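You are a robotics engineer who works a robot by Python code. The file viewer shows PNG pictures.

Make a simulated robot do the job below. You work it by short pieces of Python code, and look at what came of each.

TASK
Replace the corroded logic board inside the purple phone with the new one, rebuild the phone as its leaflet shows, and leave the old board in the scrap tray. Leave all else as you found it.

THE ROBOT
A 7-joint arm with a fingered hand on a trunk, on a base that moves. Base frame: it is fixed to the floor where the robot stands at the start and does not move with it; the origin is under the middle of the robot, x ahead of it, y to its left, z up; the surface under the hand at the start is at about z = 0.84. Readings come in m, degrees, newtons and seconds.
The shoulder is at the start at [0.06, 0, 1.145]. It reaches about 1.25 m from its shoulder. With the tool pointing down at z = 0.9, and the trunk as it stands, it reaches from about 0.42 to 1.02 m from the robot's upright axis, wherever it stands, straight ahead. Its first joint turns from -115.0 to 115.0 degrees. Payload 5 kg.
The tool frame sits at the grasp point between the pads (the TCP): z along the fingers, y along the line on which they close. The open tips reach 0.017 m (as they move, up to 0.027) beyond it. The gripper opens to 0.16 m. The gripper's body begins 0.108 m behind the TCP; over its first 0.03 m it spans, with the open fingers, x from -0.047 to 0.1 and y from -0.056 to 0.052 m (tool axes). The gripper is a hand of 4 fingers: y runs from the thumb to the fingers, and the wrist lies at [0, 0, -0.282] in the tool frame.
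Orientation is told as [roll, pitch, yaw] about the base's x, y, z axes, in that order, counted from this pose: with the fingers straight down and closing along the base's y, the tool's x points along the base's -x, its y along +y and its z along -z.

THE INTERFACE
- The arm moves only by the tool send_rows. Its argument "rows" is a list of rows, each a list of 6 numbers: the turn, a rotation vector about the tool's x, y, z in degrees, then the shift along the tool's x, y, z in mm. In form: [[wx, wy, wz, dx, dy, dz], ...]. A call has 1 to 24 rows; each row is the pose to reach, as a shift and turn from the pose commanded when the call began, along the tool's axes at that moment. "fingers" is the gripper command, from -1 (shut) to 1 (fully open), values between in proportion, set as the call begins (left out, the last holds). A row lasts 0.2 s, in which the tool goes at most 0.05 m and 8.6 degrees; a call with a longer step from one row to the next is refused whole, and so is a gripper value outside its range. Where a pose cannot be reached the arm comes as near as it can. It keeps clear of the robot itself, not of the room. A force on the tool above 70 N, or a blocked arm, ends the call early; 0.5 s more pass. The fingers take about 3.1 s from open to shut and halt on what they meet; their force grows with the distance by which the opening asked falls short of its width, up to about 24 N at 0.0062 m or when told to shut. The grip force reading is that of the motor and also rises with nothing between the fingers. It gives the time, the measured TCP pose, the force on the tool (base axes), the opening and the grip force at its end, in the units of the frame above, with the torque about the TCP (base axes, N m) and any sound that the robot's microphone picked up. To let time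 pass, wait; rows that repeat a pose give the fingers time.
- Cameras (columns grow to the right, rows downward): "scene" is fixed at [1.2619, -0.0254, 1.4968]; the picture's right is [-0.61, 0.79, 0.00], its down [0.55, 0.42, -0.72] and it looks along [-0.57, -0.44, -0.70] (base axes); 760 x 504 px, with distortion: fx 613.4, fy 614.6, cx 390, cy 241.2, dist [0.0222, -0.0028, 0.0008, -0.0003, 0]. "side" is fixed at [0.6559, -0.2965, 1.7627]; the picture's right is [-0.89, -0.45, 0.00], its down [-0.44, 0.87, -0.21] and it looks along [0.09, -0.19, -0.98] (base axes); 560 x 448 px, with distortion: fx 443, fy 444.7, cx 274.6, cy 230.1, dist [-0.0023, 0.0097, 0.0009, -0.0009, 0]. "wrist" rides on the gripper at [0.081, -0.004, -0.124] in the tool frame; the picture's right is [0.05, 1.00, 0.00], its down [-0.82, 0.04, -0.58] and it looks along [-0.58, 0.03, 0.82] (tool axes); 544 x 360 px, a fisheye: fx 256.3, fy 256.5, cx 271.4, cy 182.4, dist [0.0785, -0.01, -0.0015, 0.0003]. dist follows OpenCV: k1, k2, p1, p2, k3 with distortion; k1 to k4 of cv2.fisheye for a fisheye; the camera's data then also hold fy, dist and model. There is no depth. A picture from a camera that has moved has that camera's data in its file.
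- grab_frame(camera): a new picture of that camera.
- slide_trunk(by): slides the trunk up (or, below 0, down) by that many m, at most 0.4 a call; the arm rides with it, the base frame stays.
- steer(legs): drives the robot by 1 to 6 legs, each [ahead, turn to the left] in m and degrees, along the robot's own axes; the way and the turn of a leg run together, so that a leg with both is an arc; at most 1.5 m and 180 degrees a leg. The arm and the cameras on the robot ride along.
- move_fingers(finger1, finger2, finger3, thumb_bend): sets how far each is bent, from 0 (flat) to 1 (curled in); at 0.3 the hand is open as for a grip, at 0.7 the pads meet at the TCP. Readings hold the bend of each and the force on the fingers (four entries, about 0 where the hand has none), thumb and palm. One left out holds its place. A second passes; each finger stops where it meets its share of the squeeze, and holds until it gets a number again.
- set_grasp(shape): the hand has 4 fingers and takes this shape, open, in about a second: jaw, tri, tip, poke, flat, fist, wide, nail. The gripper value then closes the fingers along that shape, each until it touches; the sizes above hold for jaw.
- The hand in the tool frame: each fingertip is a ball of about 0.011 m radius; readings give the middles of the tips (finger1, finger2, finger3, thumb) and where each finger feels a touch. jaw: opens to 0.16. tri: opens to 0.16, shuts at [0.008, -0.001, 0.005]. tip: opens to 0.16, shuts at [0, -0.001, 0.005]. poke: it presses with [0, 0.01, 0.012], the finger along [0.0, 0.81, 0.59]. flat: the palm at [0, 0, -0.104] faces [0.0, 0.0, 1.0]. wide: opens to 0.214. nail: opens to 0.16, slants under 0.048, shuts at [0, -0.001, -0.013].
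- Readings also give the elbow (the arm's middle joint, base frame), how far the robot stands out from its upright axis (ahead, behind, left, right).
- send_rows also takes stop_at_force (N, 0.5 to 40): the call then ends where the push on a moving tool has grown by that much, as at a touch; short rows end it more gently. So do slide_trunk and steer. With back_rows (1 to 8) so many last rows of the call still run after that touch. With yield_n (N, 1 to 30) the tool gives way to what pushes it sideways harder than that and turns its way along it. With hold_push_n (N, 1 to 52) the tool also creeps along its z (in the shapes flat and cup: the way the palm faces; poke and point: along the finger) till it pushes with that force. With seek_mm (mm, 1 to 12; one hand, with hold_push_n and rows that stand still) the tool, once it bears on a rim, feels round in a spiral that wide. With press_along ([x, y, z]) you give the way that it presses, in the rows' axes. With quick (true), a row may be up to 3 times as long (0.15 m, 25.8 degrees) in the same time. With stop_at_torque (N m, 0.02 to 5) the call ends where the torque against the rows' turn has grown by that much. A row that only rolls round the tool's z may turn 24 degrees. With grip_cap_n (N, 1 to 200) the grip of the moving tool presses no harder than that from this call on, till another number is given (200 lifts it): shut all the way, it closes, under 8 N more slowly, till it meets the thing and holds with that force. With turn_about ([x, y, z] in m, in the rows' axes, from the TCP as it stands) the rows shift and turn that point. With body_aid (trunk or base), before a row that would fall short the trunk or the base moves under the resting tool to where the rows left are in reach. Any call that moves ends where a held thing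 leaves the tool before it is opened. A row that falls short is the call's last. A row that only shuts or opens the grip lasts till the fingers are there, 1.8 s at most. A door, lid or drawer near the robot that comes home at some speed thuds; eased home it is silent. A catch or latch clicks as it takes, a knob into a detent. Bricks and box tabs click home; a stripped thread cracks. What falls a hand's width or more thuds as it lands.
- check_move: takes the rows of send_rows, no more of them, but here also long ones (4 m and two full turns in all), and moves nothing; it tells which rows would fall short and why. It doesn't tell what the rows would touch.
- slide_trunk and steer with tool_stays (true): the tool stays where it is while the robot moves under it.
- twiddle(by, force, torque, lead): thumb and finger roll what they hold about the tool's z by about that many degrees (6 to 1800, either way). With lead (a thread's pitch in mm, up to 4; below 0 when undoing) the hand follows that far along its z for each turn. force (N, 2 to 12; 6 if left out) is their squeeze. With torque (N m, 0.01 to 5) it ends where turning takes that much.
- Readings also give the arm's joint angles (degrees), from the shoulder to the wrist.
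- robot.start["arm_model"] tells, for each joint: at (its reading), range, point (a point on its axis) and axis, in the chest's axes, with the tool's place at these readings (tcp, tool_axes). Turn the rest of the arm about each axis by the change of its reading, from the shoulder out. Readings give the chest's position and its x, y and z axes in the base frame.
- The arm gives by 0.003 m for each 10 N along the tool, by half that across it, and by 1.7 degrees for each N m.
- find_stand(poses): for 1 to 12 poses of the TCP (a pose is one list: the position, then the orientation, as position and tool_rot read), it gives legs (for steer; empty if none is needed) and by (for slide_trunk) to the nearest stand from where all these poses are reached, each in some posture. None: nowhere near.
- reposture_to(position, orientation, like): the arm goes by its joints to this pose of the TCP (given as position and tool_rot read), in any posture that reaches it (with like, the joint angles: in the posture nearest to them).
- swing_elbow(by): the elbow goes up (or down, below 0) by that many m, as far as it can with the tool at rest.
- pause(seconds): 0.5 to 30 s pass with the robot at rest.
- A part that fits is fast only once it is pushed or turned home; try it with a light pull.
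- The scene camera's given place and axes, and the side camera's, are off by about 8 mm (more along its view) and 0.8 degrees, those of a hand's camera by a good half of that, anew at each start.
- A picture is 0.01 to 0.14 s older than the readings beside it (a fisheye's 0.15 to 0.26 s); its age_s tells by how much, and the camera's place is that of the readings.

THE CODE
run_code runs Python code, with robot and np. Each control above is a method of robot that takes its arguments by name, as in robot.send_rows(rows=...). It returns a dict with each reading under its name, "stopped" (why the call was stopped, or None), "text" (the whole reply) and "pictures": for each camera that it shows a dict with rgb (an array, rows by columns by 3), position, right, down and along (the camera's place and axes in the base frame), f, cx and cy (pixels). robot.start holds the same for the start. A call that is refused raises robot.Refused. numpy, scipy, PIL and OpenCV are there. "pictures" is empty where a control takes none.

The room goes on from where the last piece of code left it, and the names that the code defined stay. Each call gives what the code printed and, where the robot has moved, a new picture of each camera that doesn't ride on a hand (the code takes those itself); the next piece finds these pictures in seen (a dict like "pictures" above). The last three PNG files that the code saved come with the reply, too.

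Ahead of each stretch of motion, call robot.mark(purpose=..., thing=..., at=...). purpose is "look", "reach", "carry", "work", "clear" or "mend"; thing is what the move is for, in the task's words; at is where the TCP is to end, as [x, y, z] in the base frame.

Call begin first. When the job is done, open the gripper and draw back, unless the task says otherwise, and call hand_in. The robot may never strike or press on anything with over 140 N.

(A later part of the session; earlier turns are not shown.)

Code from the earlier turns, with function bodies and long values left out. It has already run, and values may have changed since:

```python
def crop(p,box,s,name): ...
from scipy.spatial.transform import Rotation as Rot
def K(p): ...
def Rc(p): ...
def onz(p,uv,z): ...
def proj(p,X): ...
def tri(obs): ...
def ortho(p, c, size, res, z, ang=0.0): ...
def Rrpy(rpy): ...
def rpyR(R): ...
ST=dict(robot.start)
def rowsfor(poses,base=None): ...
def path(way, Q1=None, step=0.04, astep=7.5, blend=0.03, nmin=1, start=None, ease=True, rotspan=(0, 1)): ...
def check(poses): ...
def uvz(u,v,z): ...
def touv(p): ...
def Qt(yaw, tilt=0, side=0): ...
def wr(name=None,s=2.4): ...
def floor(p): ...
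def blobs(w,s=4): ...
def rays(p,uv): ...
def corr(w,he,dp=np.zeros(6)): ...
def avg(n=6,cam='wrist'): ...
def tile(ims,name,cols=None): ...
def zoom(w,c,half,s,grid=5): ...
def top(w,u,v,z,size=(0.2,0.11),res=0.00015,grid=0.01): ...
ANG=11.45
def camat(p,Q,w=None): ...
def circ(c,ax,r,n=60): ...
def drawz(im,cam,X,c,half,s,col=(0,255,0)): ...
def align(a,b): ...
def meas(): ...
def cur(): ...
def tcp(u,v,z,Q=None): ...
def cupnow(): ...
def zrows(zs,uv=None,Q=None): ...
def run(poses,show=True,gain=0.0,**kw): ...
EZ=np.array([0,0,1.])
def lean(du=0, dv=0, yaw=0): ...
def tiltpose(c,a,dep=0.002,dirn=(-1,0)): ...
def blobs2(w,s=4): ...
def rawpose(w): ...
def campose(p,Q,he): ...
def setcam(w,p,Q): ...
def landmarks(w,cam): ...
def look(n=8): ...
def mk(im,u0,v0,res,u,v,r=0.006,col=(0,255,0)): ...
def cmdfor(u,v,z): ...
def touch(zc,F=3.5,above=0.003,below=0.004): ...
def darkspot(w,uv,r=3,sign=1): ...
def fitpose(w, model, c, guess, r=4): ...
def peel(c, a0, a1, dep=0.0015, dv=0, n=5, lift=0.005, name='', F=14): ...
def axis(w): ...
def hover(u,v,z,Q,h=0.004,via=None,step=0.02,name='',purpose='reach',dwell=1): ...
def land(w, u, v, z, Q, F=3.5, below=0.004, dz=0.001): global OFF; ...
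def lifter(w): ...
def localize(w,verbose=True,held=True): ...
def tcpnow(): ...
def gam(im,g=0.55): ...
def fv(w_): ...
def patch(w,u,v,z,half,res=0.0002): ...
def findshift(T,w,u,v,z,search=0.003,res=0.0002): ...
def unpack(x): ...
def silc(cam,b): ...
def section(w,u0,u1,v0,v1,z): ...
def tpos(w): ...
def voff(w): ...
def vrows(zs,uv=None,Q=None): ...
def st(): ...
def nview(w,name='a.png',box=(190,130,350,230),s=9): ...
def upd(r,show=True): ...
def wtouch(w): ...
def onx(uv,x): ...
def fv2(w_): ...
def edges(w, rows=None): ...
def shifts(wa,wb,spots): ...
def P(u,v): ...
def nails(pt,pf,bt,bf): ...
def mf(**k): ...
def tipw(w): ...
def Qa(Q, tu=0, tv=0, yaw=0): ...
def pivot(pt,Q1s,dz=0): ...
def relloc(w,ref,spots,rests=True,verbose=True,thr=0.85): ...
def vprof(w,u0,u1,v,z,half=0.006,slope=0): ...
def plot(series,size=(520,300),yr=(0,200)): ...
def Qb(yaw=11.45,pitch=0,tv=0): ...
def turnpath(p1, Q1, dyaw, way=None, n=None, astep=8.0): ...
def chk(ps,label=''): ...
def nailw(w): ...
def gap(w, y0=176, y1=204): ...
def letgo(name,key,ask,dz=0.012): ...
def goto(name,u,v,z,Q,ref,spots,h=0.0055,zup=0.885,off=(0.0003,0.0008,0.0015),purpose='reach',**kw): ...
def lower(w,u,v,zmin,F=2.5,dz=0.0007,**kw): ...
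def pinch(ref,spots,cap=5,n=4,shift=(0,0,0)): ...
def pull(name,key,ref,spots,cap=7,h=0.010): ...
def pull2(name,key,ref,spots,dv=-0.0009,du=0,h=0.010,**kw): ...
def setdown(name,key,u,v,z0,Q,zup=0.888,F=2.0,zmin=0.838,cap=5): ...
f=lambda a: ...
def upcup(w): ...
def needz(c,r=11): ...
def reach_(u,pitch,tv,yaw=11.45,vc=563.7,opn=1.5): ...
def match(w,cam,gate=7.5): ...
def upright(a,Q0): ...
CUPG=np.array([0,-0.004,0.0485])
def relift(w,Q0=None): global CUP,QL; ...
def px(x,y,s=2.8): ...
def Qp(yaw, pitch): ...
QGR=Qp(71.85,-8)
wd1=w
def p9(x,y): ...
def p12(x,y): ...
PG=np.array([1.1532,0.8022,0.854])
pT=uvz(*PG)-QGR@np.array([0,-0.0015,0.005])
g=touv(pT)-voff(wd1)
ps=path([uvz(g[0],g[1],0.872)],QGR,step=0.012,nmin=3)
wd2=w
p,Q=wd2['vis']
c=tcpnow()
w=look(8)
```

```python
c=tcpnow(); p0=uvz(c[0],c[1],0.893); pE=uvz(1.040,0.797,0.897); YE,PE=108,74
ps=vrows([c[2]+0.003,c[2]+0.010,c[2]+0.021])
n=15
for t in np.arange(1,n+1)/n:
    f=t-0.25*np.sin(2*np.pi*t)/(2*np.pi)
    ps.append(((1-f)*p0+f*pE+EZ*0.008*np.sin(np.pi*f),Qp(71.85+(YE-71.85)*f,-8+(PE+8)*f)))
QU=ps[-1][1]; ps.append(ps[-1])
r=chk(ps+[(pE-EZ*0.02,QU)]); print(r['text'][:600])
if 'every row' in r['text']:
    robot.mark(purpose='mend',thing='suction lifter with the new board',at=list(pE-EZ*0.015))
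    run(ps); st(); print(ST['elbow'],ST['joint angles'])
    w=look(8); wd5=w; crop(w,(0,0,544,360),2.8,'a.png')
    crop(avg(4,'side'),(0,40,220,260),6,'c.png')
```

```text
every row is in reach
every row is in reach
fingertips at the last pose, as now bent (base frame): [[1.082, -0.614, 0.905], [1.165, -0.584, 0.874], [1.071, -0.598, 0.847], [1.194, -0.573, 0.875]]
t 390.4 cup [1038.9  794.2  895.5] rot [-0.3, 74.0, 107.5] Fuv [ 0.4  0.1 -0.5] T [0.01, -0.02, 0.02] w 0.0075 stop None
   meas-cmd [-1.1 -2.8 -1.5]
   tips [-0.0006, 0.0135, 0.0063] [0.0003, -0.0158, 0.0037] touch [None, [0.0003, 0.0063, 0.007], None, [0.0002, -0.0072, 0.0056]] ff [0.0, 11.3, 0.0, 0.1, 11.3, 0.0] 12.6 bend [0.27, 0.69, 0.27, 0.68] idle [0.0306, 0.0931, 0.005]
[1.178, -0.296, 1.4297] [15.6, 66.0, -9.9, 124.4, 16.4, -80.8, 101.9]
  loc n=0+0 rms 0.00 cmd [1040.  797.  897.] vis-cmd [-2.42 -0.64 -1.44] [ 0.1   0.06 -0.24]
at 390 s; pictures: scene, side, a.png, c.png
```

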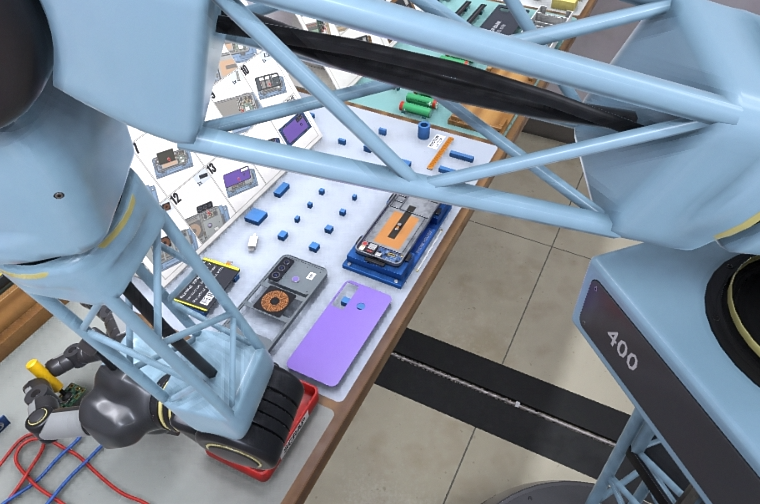

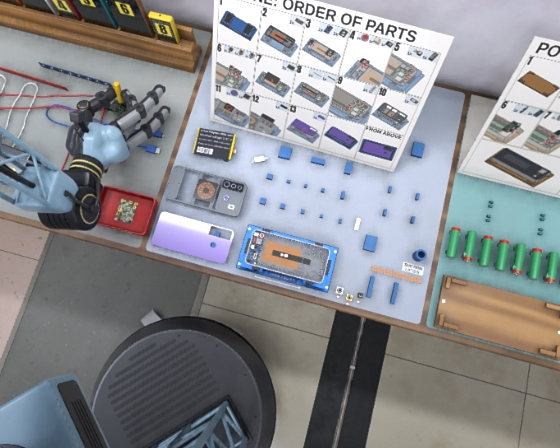

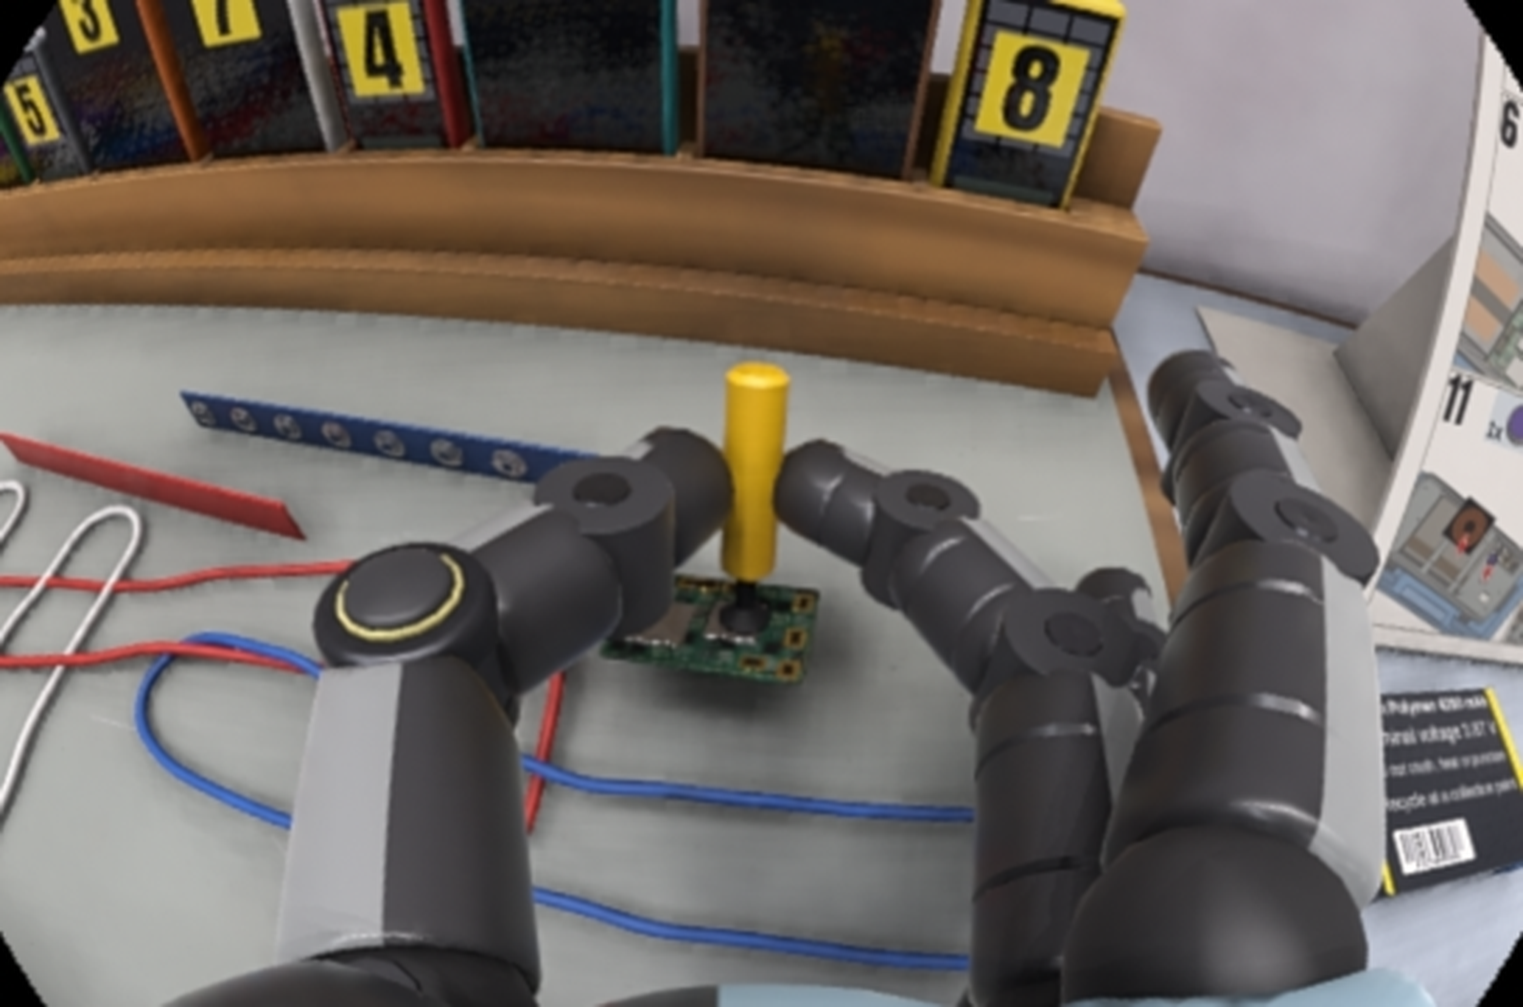

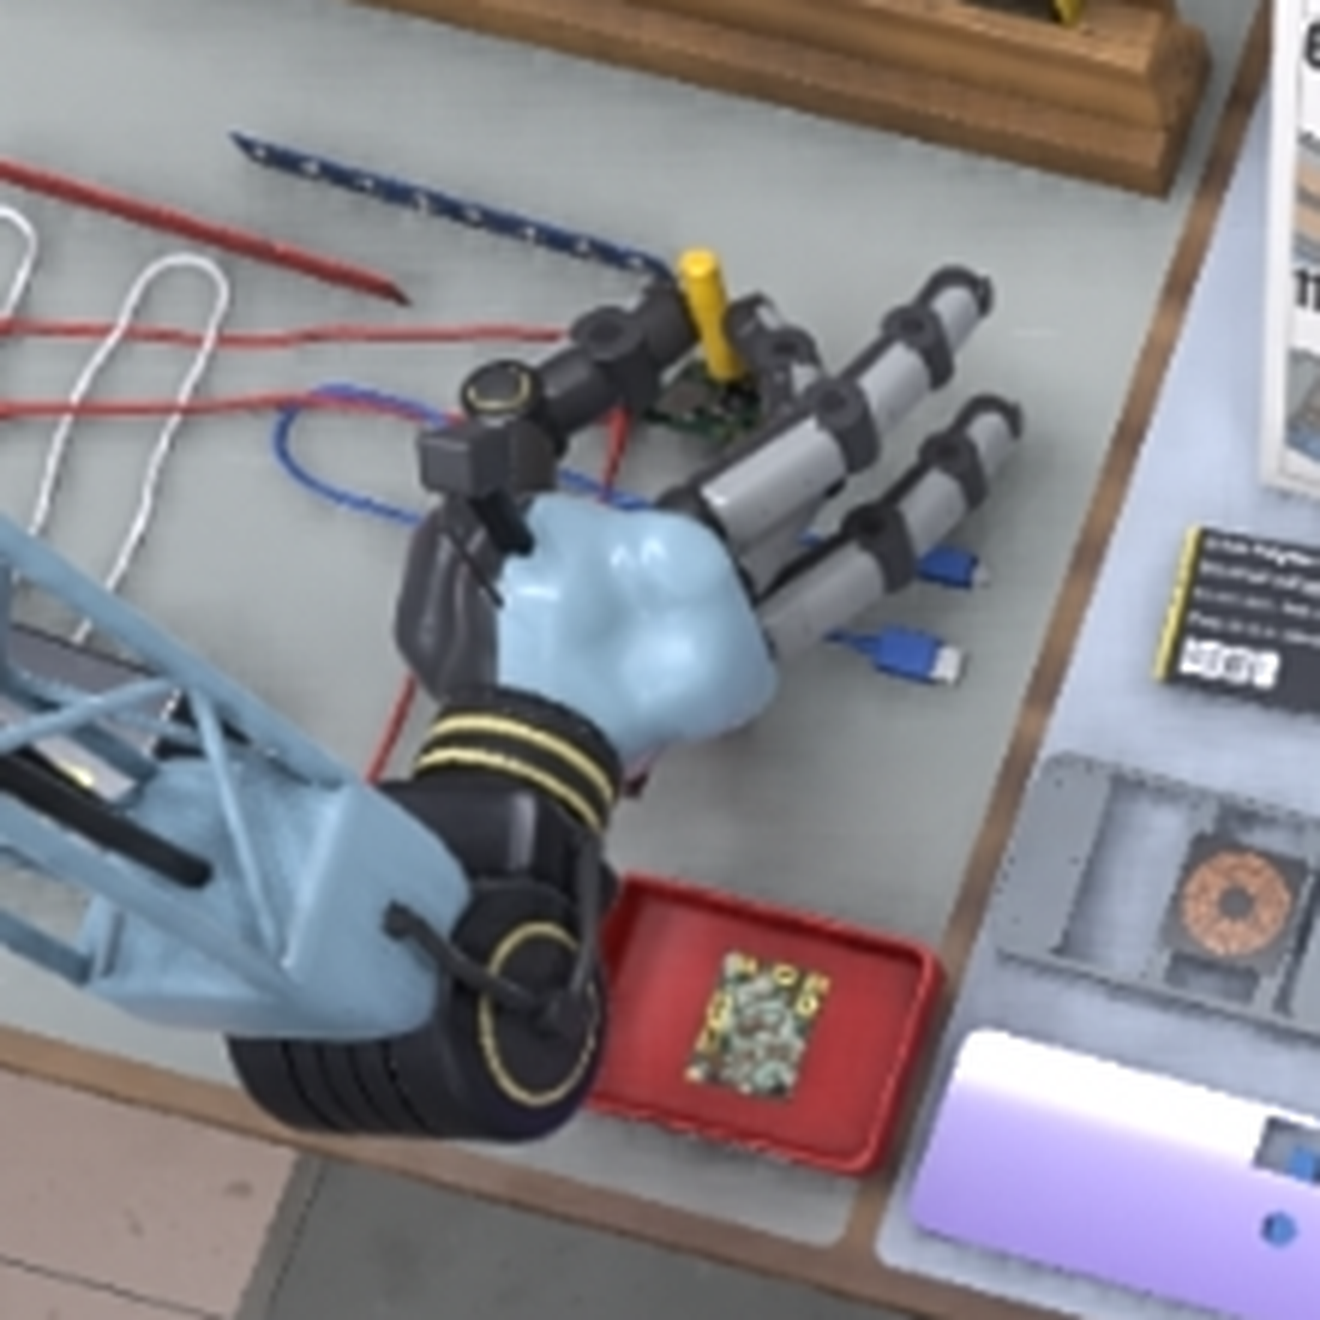

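```python
sd=avg(4,'side'); sc=avg(4,'scene')
T_,e1=tri([(sd,(700/6-.5,40+260/6-.5)),(sc,(31,363.5))]); B_,e2=tri([(sd,(727/6-.5,40+372/6-.5)),(sc,(57,387))]); d=touv(T_-B_); print(d,np.degrees(np.arctan2(np.hypot(*d[:2]),d[2])),e1,e2)
c=tcpnow()
r=run(vrows(np.arange(c[2]-0.003,0.872,-0.0015)),stop_at_force=2.5); st(); print(ST['touch'],ST['fingertips'])
w=look(8); wd6=w; nview(w,'b.png',(190,110,350,260),8)
crop(avg(4,'scene'),(0,330,130,460),10,'c.png')
```

```text
[0.0027 0.0201 0.039 ] 27.460008528161918 [array([-0.5, -1.6]), array([3.1, 0.8])] [array([-0.7, -2.4]), array([4.7, 1.1])]
t 392.8 cup [1040.4  797.   884.6] rot [-0.4, 73.9, 107.4] Fuv [-0.5  0.1  0.5] T [-0.02, -0.02, 0.0] w 0.0074 stop stopped in row 9: the force on the tool changed by as much as was asked; the commanded pose now lies on the row's line, as far along as the tool got
   >> stopped in row 9: the force on the tool changed by as much as was asked; the commanded pose now lies on the row's line, as far along as the tool got
   tips [-0.0006, 0.0132, 0.0058] [0.0003, -0.0158, 0.0037] touch [None, [-0.0001, 0.006, 0.0084], None, [-0.0003, -0.0067, 0.0061]] ff [0.0, 11.4, 0.0, 0.1, 11.7, 0.1] 13.3 bend [0.27, 0.69, 0.27, 0.68] idle [0.0306, 0.0931, 0.005]
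[None, [-0.0001, 0.006, 0.0084], None, [-0.0003, -0.0067, 0.0061]] [[0.0306, 0.0931, 0.005], [-0.0006, 0.0132, 0.0058], [-0.0295, 0.0952, 0.0045], [0.0003, -0.0158, 0.0037]]
  loc n=0+0 rms 0.00 cmd [1040.   797.   884.6] vis-cmd [-0.71 -0.59  0.29] [ 0.03 -0.17 -0.15]
at 393 s; pictures: scene, side, b.png, c.png
```

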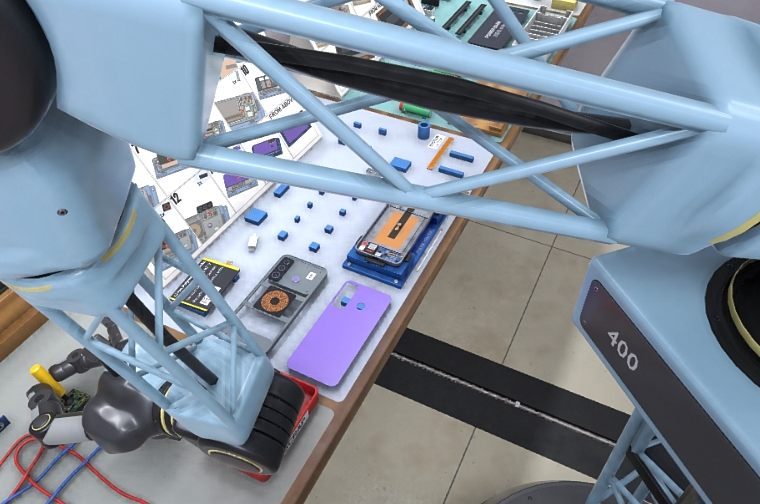

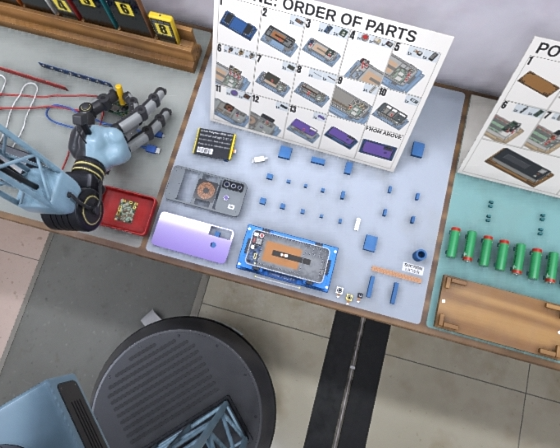

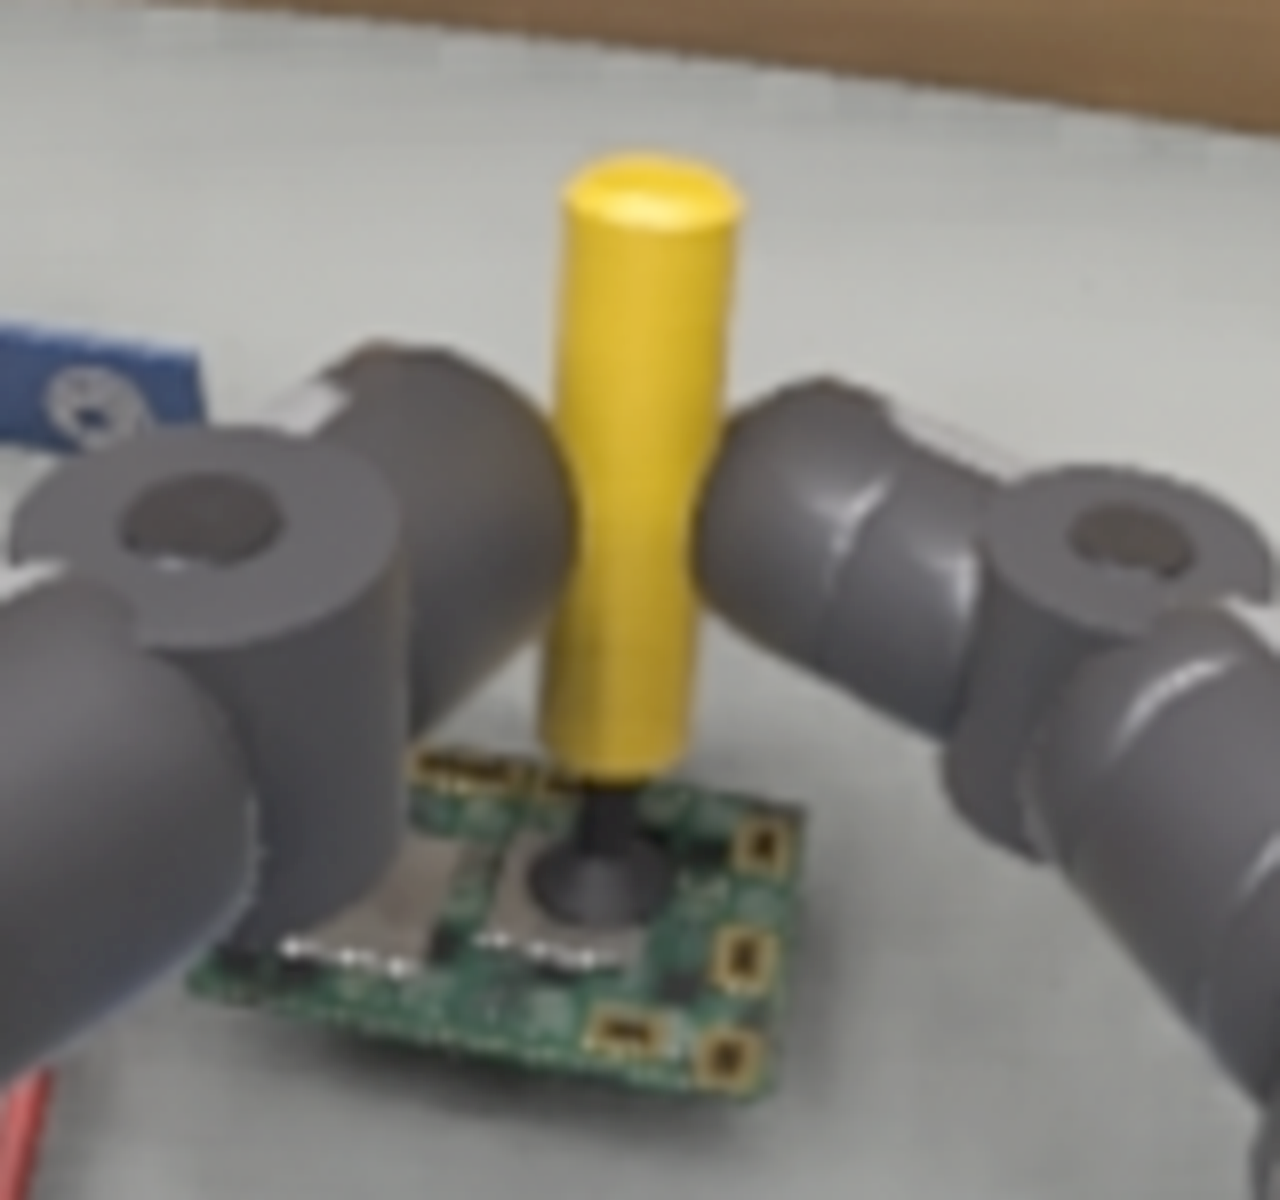

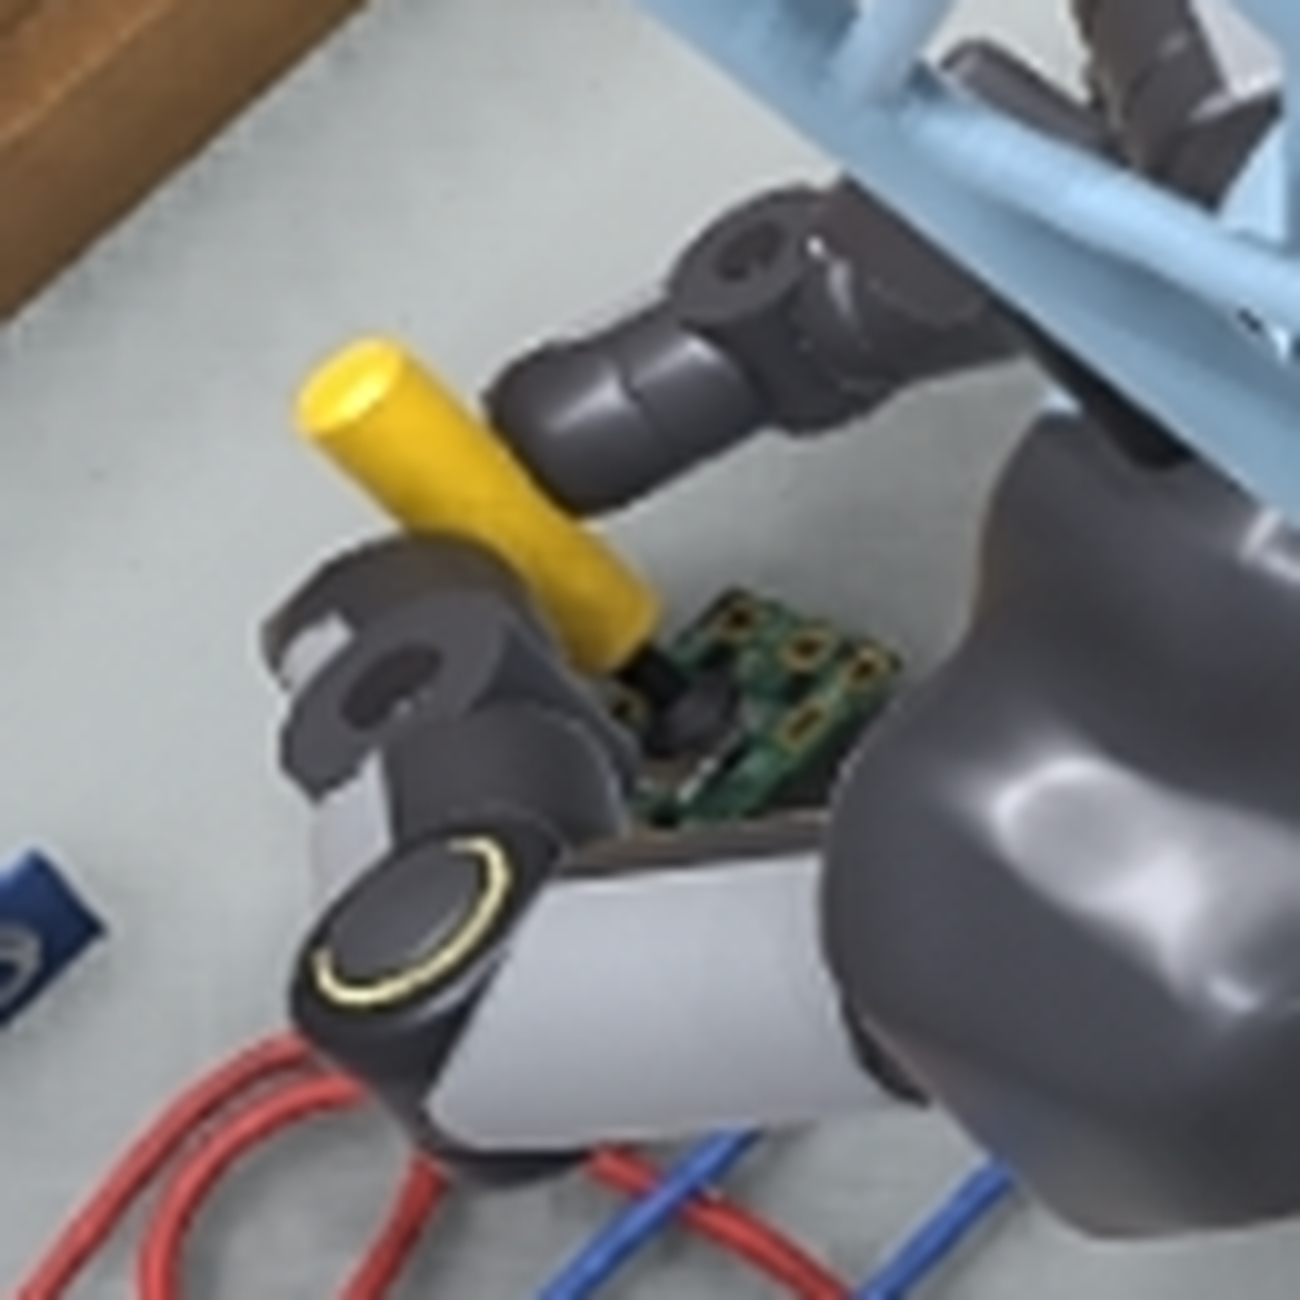

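```python
ps=pivot((-0.0402,0,0.0212),[Qp(108,76.5),Qp(108,79)],dz=0.0003); print(touv(ps[-1][0]))
r=run(ps+ps[-1:],stop_at_force=4); st()
robot.mark(purpose='mend',thing='suction lifter with the new board',at=list(cur()[0]))
r=run([cur()]*4,fingers=fv(0.034),grip_cap_n=200); st()
w=look(8); wd7=w; nview(w,'b.png',(190,110,350,260),8)
crop(avg(4,'scene'),(0,330,130,460),10,'c.png')
```

```text
[1.0396 0.7932 0.8839]
t 393.9 cup [1038.1  791.5  884.8] rot [0.4, 79.1, 108.4] Fuv [-0.8 -0.5  0.9] T [-0.01, -0.06, 0.04] w 0.0074 stop None
   meas-cmd [-1.4 -1.6  0.9]
   tips [-0.0006, 0.0132, 0.0058] [0.0003, -0.0158, 0.0037] touch [None, [-0.0002, 0.0052, 0.0073], None, [0.0001, -0.0075, 0.0066]] ff [0.1, 11.4, 0.0, 0.0, 11.6, 0.1] 13.1 bend [0.27, 0.69, 0.27, 0.68] idle [0.0306, 0.0931, 0.005]
t 396.1 cup [1038.   791.6  884.7] rot [0.7, 79.1, 108.4] Fuv [0.2 0.1 0. ] T [0.0, -0.03, 0.01] w 0.0333 stop None
   >> mean force: [0.0, 0.08, 0.12]
   meas-cmd [-1.5 -1.6  0.8]
   tips [0.0, 0.0269, 0.0053] [0.0002, -0.0299, 0.004] touch None ff [0.0, 0.1, 0.0, 0.0, 0.0, 0.0] 0.0 bend [0.02, 0.62, 0.02, 0.62] idle [0.0303, 0.1239, -0.015]
  loc n=0+0 rms 0.00 cmd [1039.6  793.2  883.9] vis-cmd [-1.63 -1.29  0.25] [-0.18  0.01 -0.25]
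at 396 s; pictures: scene, side, b.png, c.png
```

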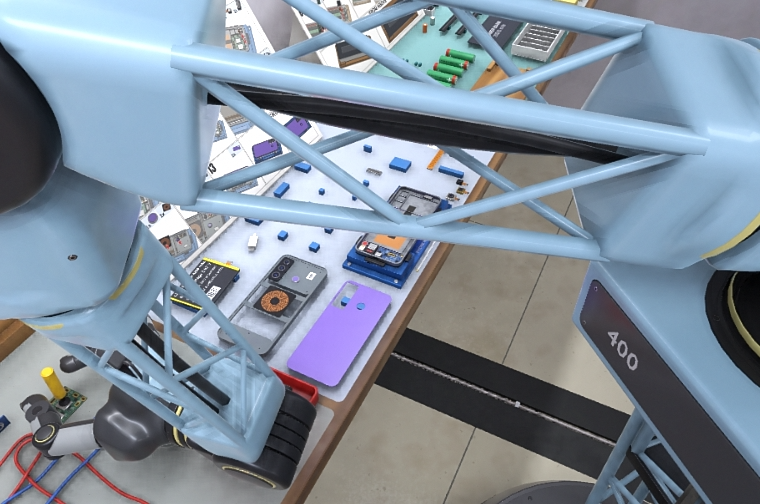

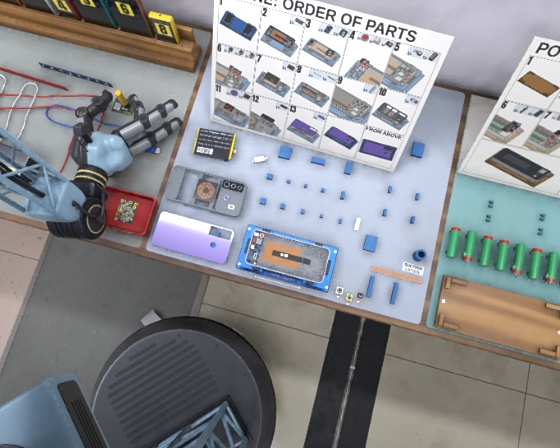

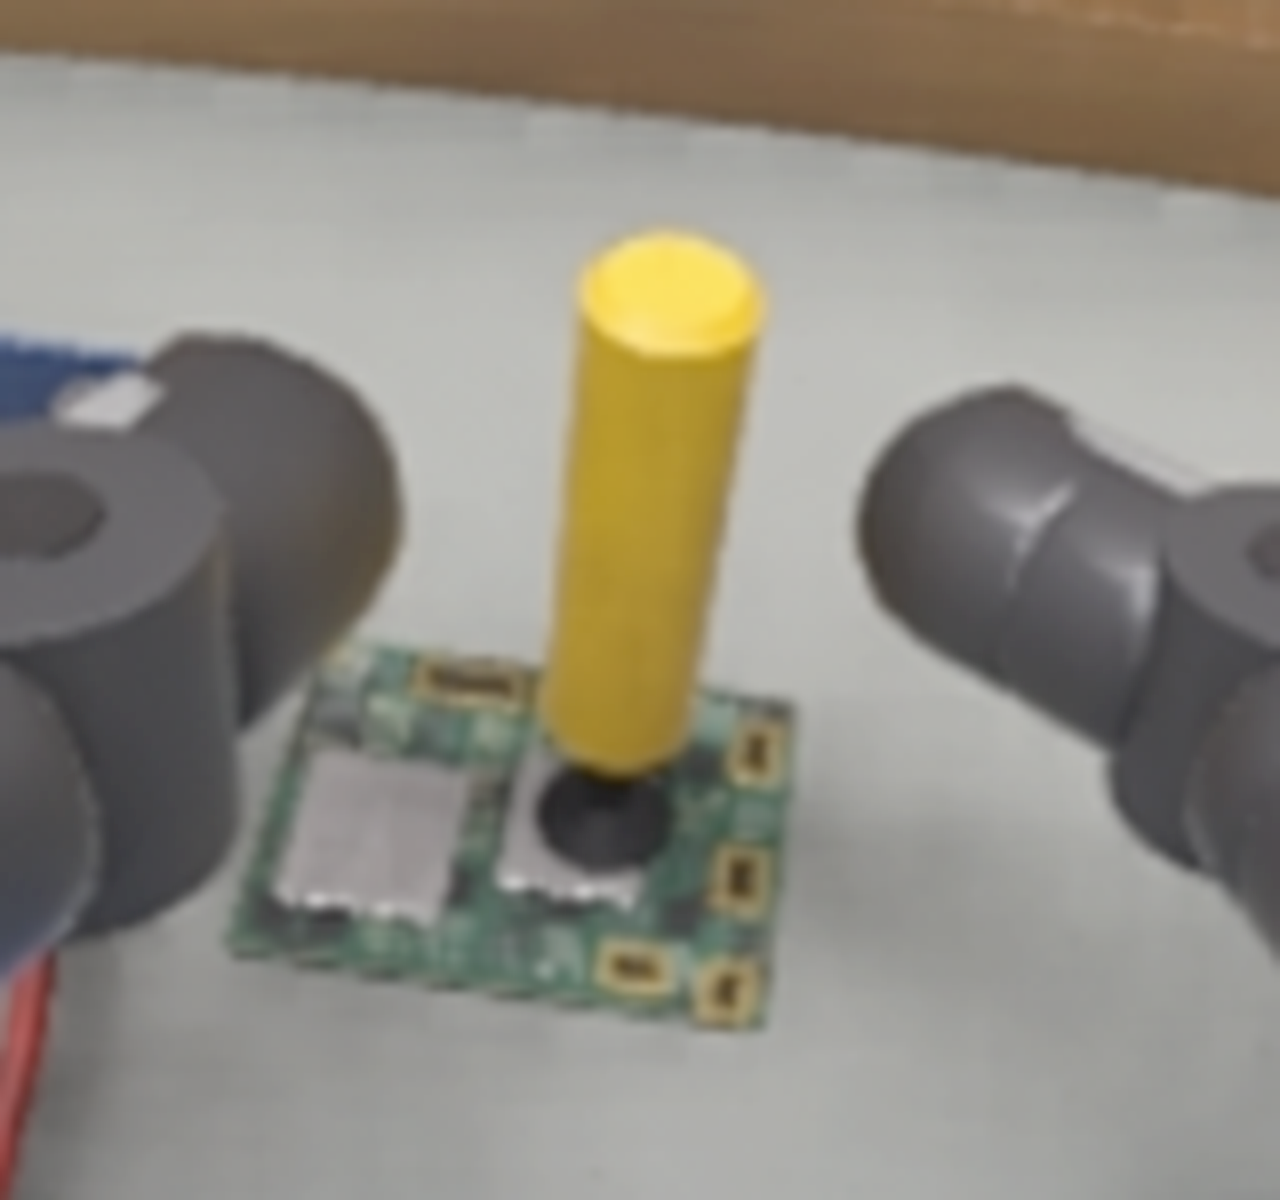

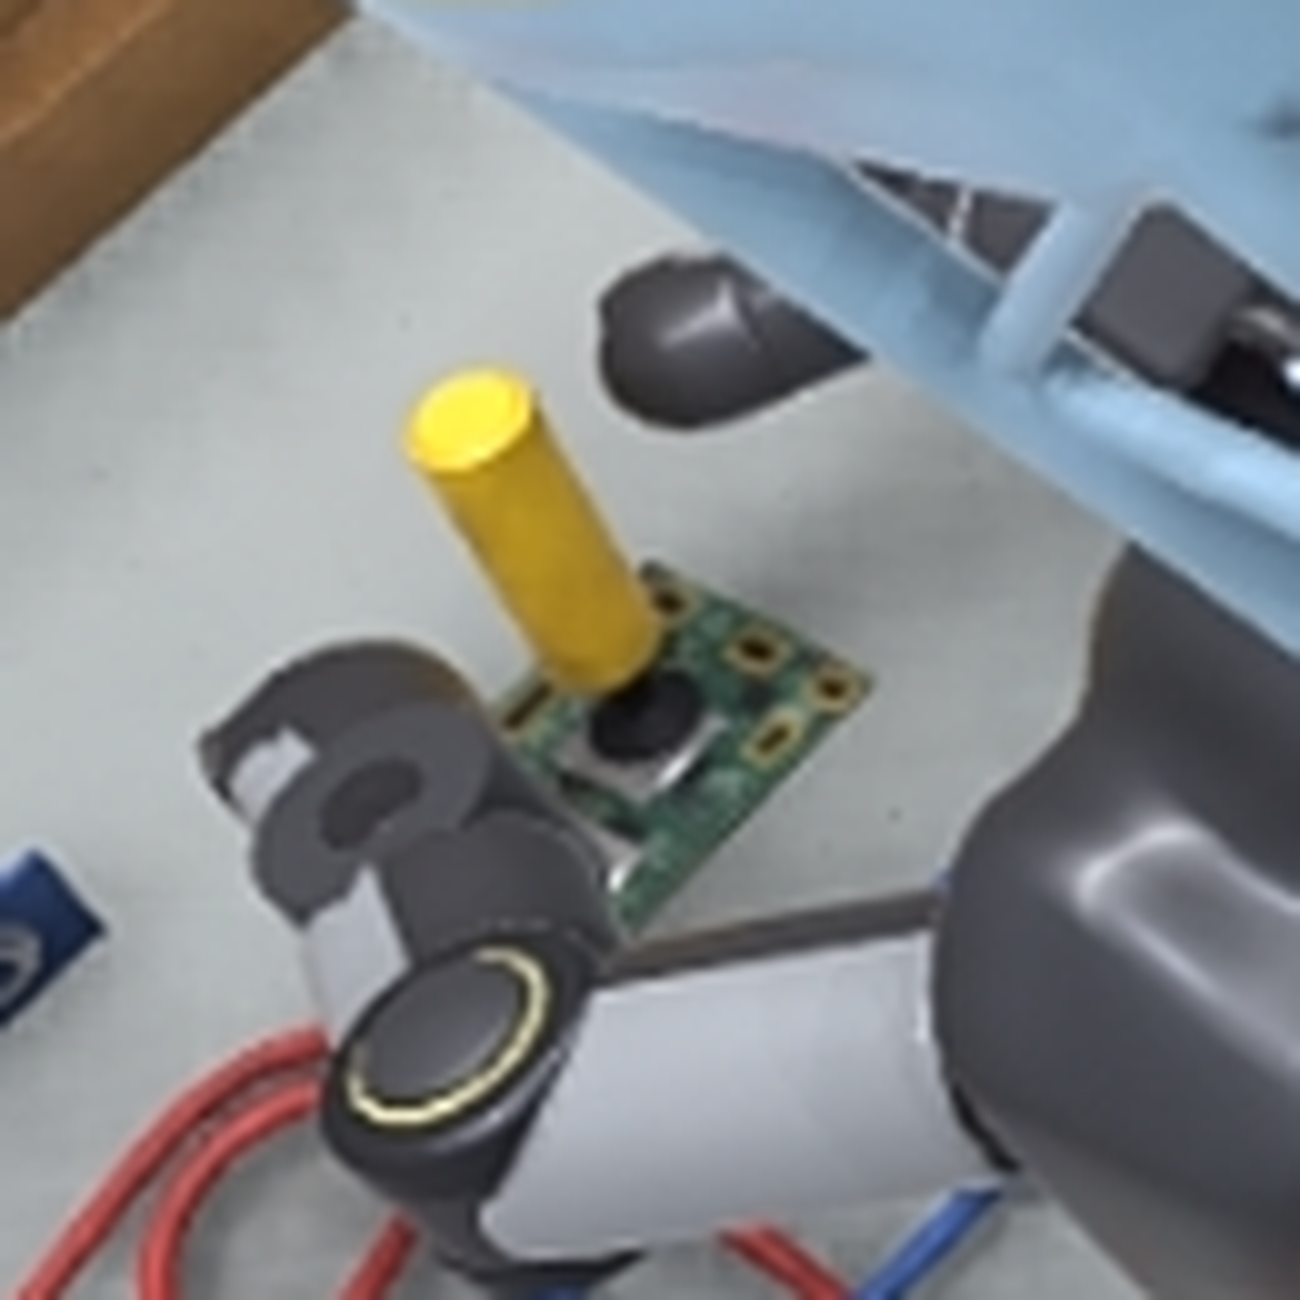

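```python
def p8(x,y): return (190+x/8-.5,110+y/8-.5)
cs=touv(onz(wd7,np.array([p8(230,945),p8(765,1025),p8(797,703)]),0.843)); print(cs, np.linalg.norm(cs[1]-cs[0]),np.linalg.norm(cs[2]-cs[1]))
e=cs[1]-cs[0]; eb=uvz(e[0],e[1],0); yb=np.degrees(np.arctan2(eb[1],eb[0]))-(ANG-90); yb=(yb+180)%360-180; print('board yaw',yb)
cp_=touv(onz(wd7,p8(603,818),0.8465)[0]); tp_=touv(onz(wd7,p8(672,293),0.9025)[0]); print(cp_,tp_)
YB=101.45+yb; QG2=upright([0,-0.06,1],Qt(YB))
pT=uvz(cp_[0],cp_[1],0.8455)-QG2@CUPG; c=cur()[0]
ps=[(c+EZ*0.008,Qp(108,77)),(c+EZ*0.022,Qp(108,72))]
n=16; p1=c+EZ*0.022; pH=pT+EZ*0.034; Qa_=Qp(108,72)
from scipy.spatial.transform import Slerp
for t in np.arange(1,n+1)/n:
    f=t-0.15*np.sin(2*np.pi*t)/(2*np.pi); gy=np.clip((f-0.12)/0.88,0,1)
    Q=Qp(108+(YB-108)*gy,72*(1-f)); Q=Q@Rot.from_rotvec(Rot.from_matrix(Qt(YB).T@QG2).as_rotvec()*f).as_matrix()
    ps.append(((1-f)*p1+f*pH+EZ*0.022*np.sin(np.pi*f**0.7),Q))
ps.append(ps[-1]); print([round(np.degrees(Rot.from_matrix(a[1].T@b[1]).magnitude()),1) for a,b in zip(ps[:-1],ps[1:])]); print([round(touv(a[0])[2],3) for a in ps])
r=chk(ps+[(pT,QG2)])
```

```text
[[1.0688 0.7784 0.843 ]
 [1.0223 0.778  0.843 ]
 [1.0224 0.8145 0.843 ]] 0.04643706388431732 0.03645025265669553
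board yaw -90.44240134126987
[1.0387 0.795  0.8465] [1.0365 0.7987 0.9025]
[np.float64(5.0), np.float64(3.8), np.float64(3.9), np.float64(6.6), np.float64(8.1), np.float64(8.6), np.float64(9.1), np.float64(9.4), np.float64(9.6), np.float64(9.5), np.float64(9.3), np.float64(9.0), np.float64(8.5), np.float64(8.0), np.float64(7.6), np.float64(7.2), np.float64(7.0), np.float64(0.0)]
[np.float64(0.892), np.float64(0.906), np.float64(0.916), np.float64(0.922), np.float64(0.927), np.float64(0.931), np.float64(0.934), np.float64(0.936), np.float64(0.937), np.float64(0.938), np.float64(0.937), np.float64(0.937), np.float64(0.935), np.float64(0.934), np.float64(0.933), np.float64(0.931), np.float64(0.93), np.float64(0.928), np.float64(0.928)]
 every row is in reach
at 396 s; pictures: scene, side
```

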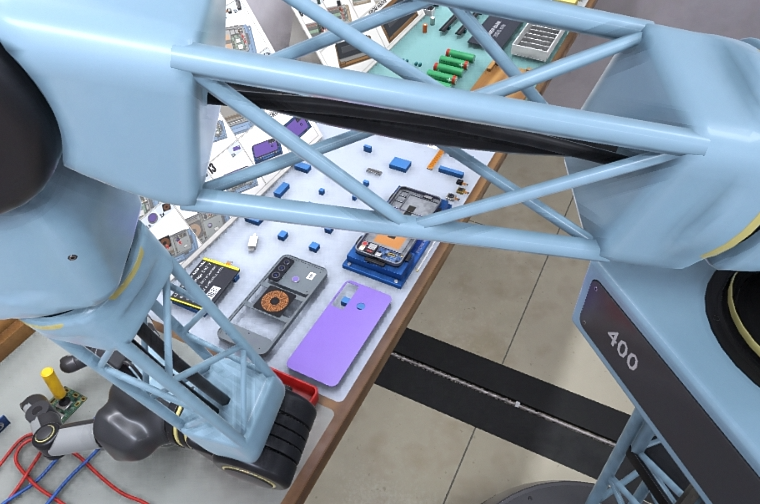

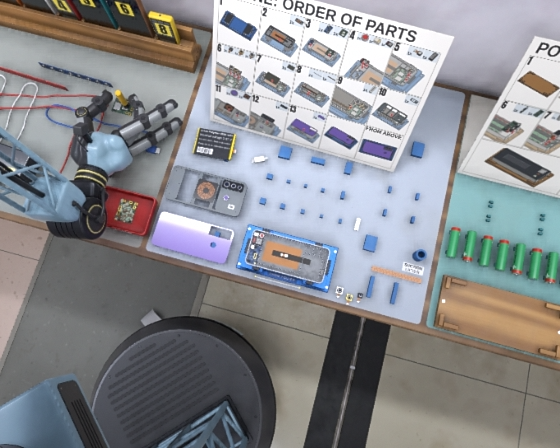

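```python
ps=[(c+EZ*0.008,Qp(108,77)),(c+EZ*0.022,Qp(108,72))]; n=19
for t in np.arange(1,n+1)/n:
    f=t-0.15*np.sin(2*np.pi*t)/(2*np.pi); gy=np.clip((f-0.12)/0.88,0,1)
    Q=Qp(108+(YB-108)*gy,72*(1-f)); Q=Q@Rot.from_rotvec(Rot.from_matrix(Qt(YB).T@QG2).as_rotvec()*f).as_matrix()
    ps.append(((1-f)*p1+f*pH+EZ*0.022*np.sin(np.pi*f**0.7),Q))
ps.append(ps[-1]); r=chk(ps)
if 'every row' in r['text']:
    robot.mark(purpose='mend',thing='suction lifter with the new board',at=list(pT))
    run(ps); st(); print(ST['elbow'],ST['joint angles'])
    w=look(8); wd8=w; nview(w,'b.png',(190,80,350,210),9)
    crop(avg(4,'scene'),(0,330,130,460),10,'c.png')
```

```text
every row is in reach
t 401.7 cup [1038.8  794.5  927.4] rot [3.2, 0.2, 10.7] Fuv [-0.6  0.2 -0.3] T [0.02, -0.05, 0.01] w 0.0337 stop None
   meas-cmd [ 0.1  0.6 -0.8]
   tips [0.0002, 0.0282, 0.0061] [0.0002, -0.0299, 0.004] touch None ff [0.0, 0.0, 0.0, 0.1, 0.1, 0.0] 0.0 bend [0.01, 0.61, 0.02, 0.62] idle [0.0298, 0.1254, -0.0144]
[0.9194, -0.3644, 1.5249] [52.8, 54.3, 31.4, 94.0, 144.1, -45.4, 41.6]
  loc n=0+0 rms 0.00 cmd [1038.7  793.9  928.2] vis-cmd [ 0.69 -0.66 -1.28] [-0.32  0.13 -0.31]
at 402 s; pictures: scene, side, b.png, c.png
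```

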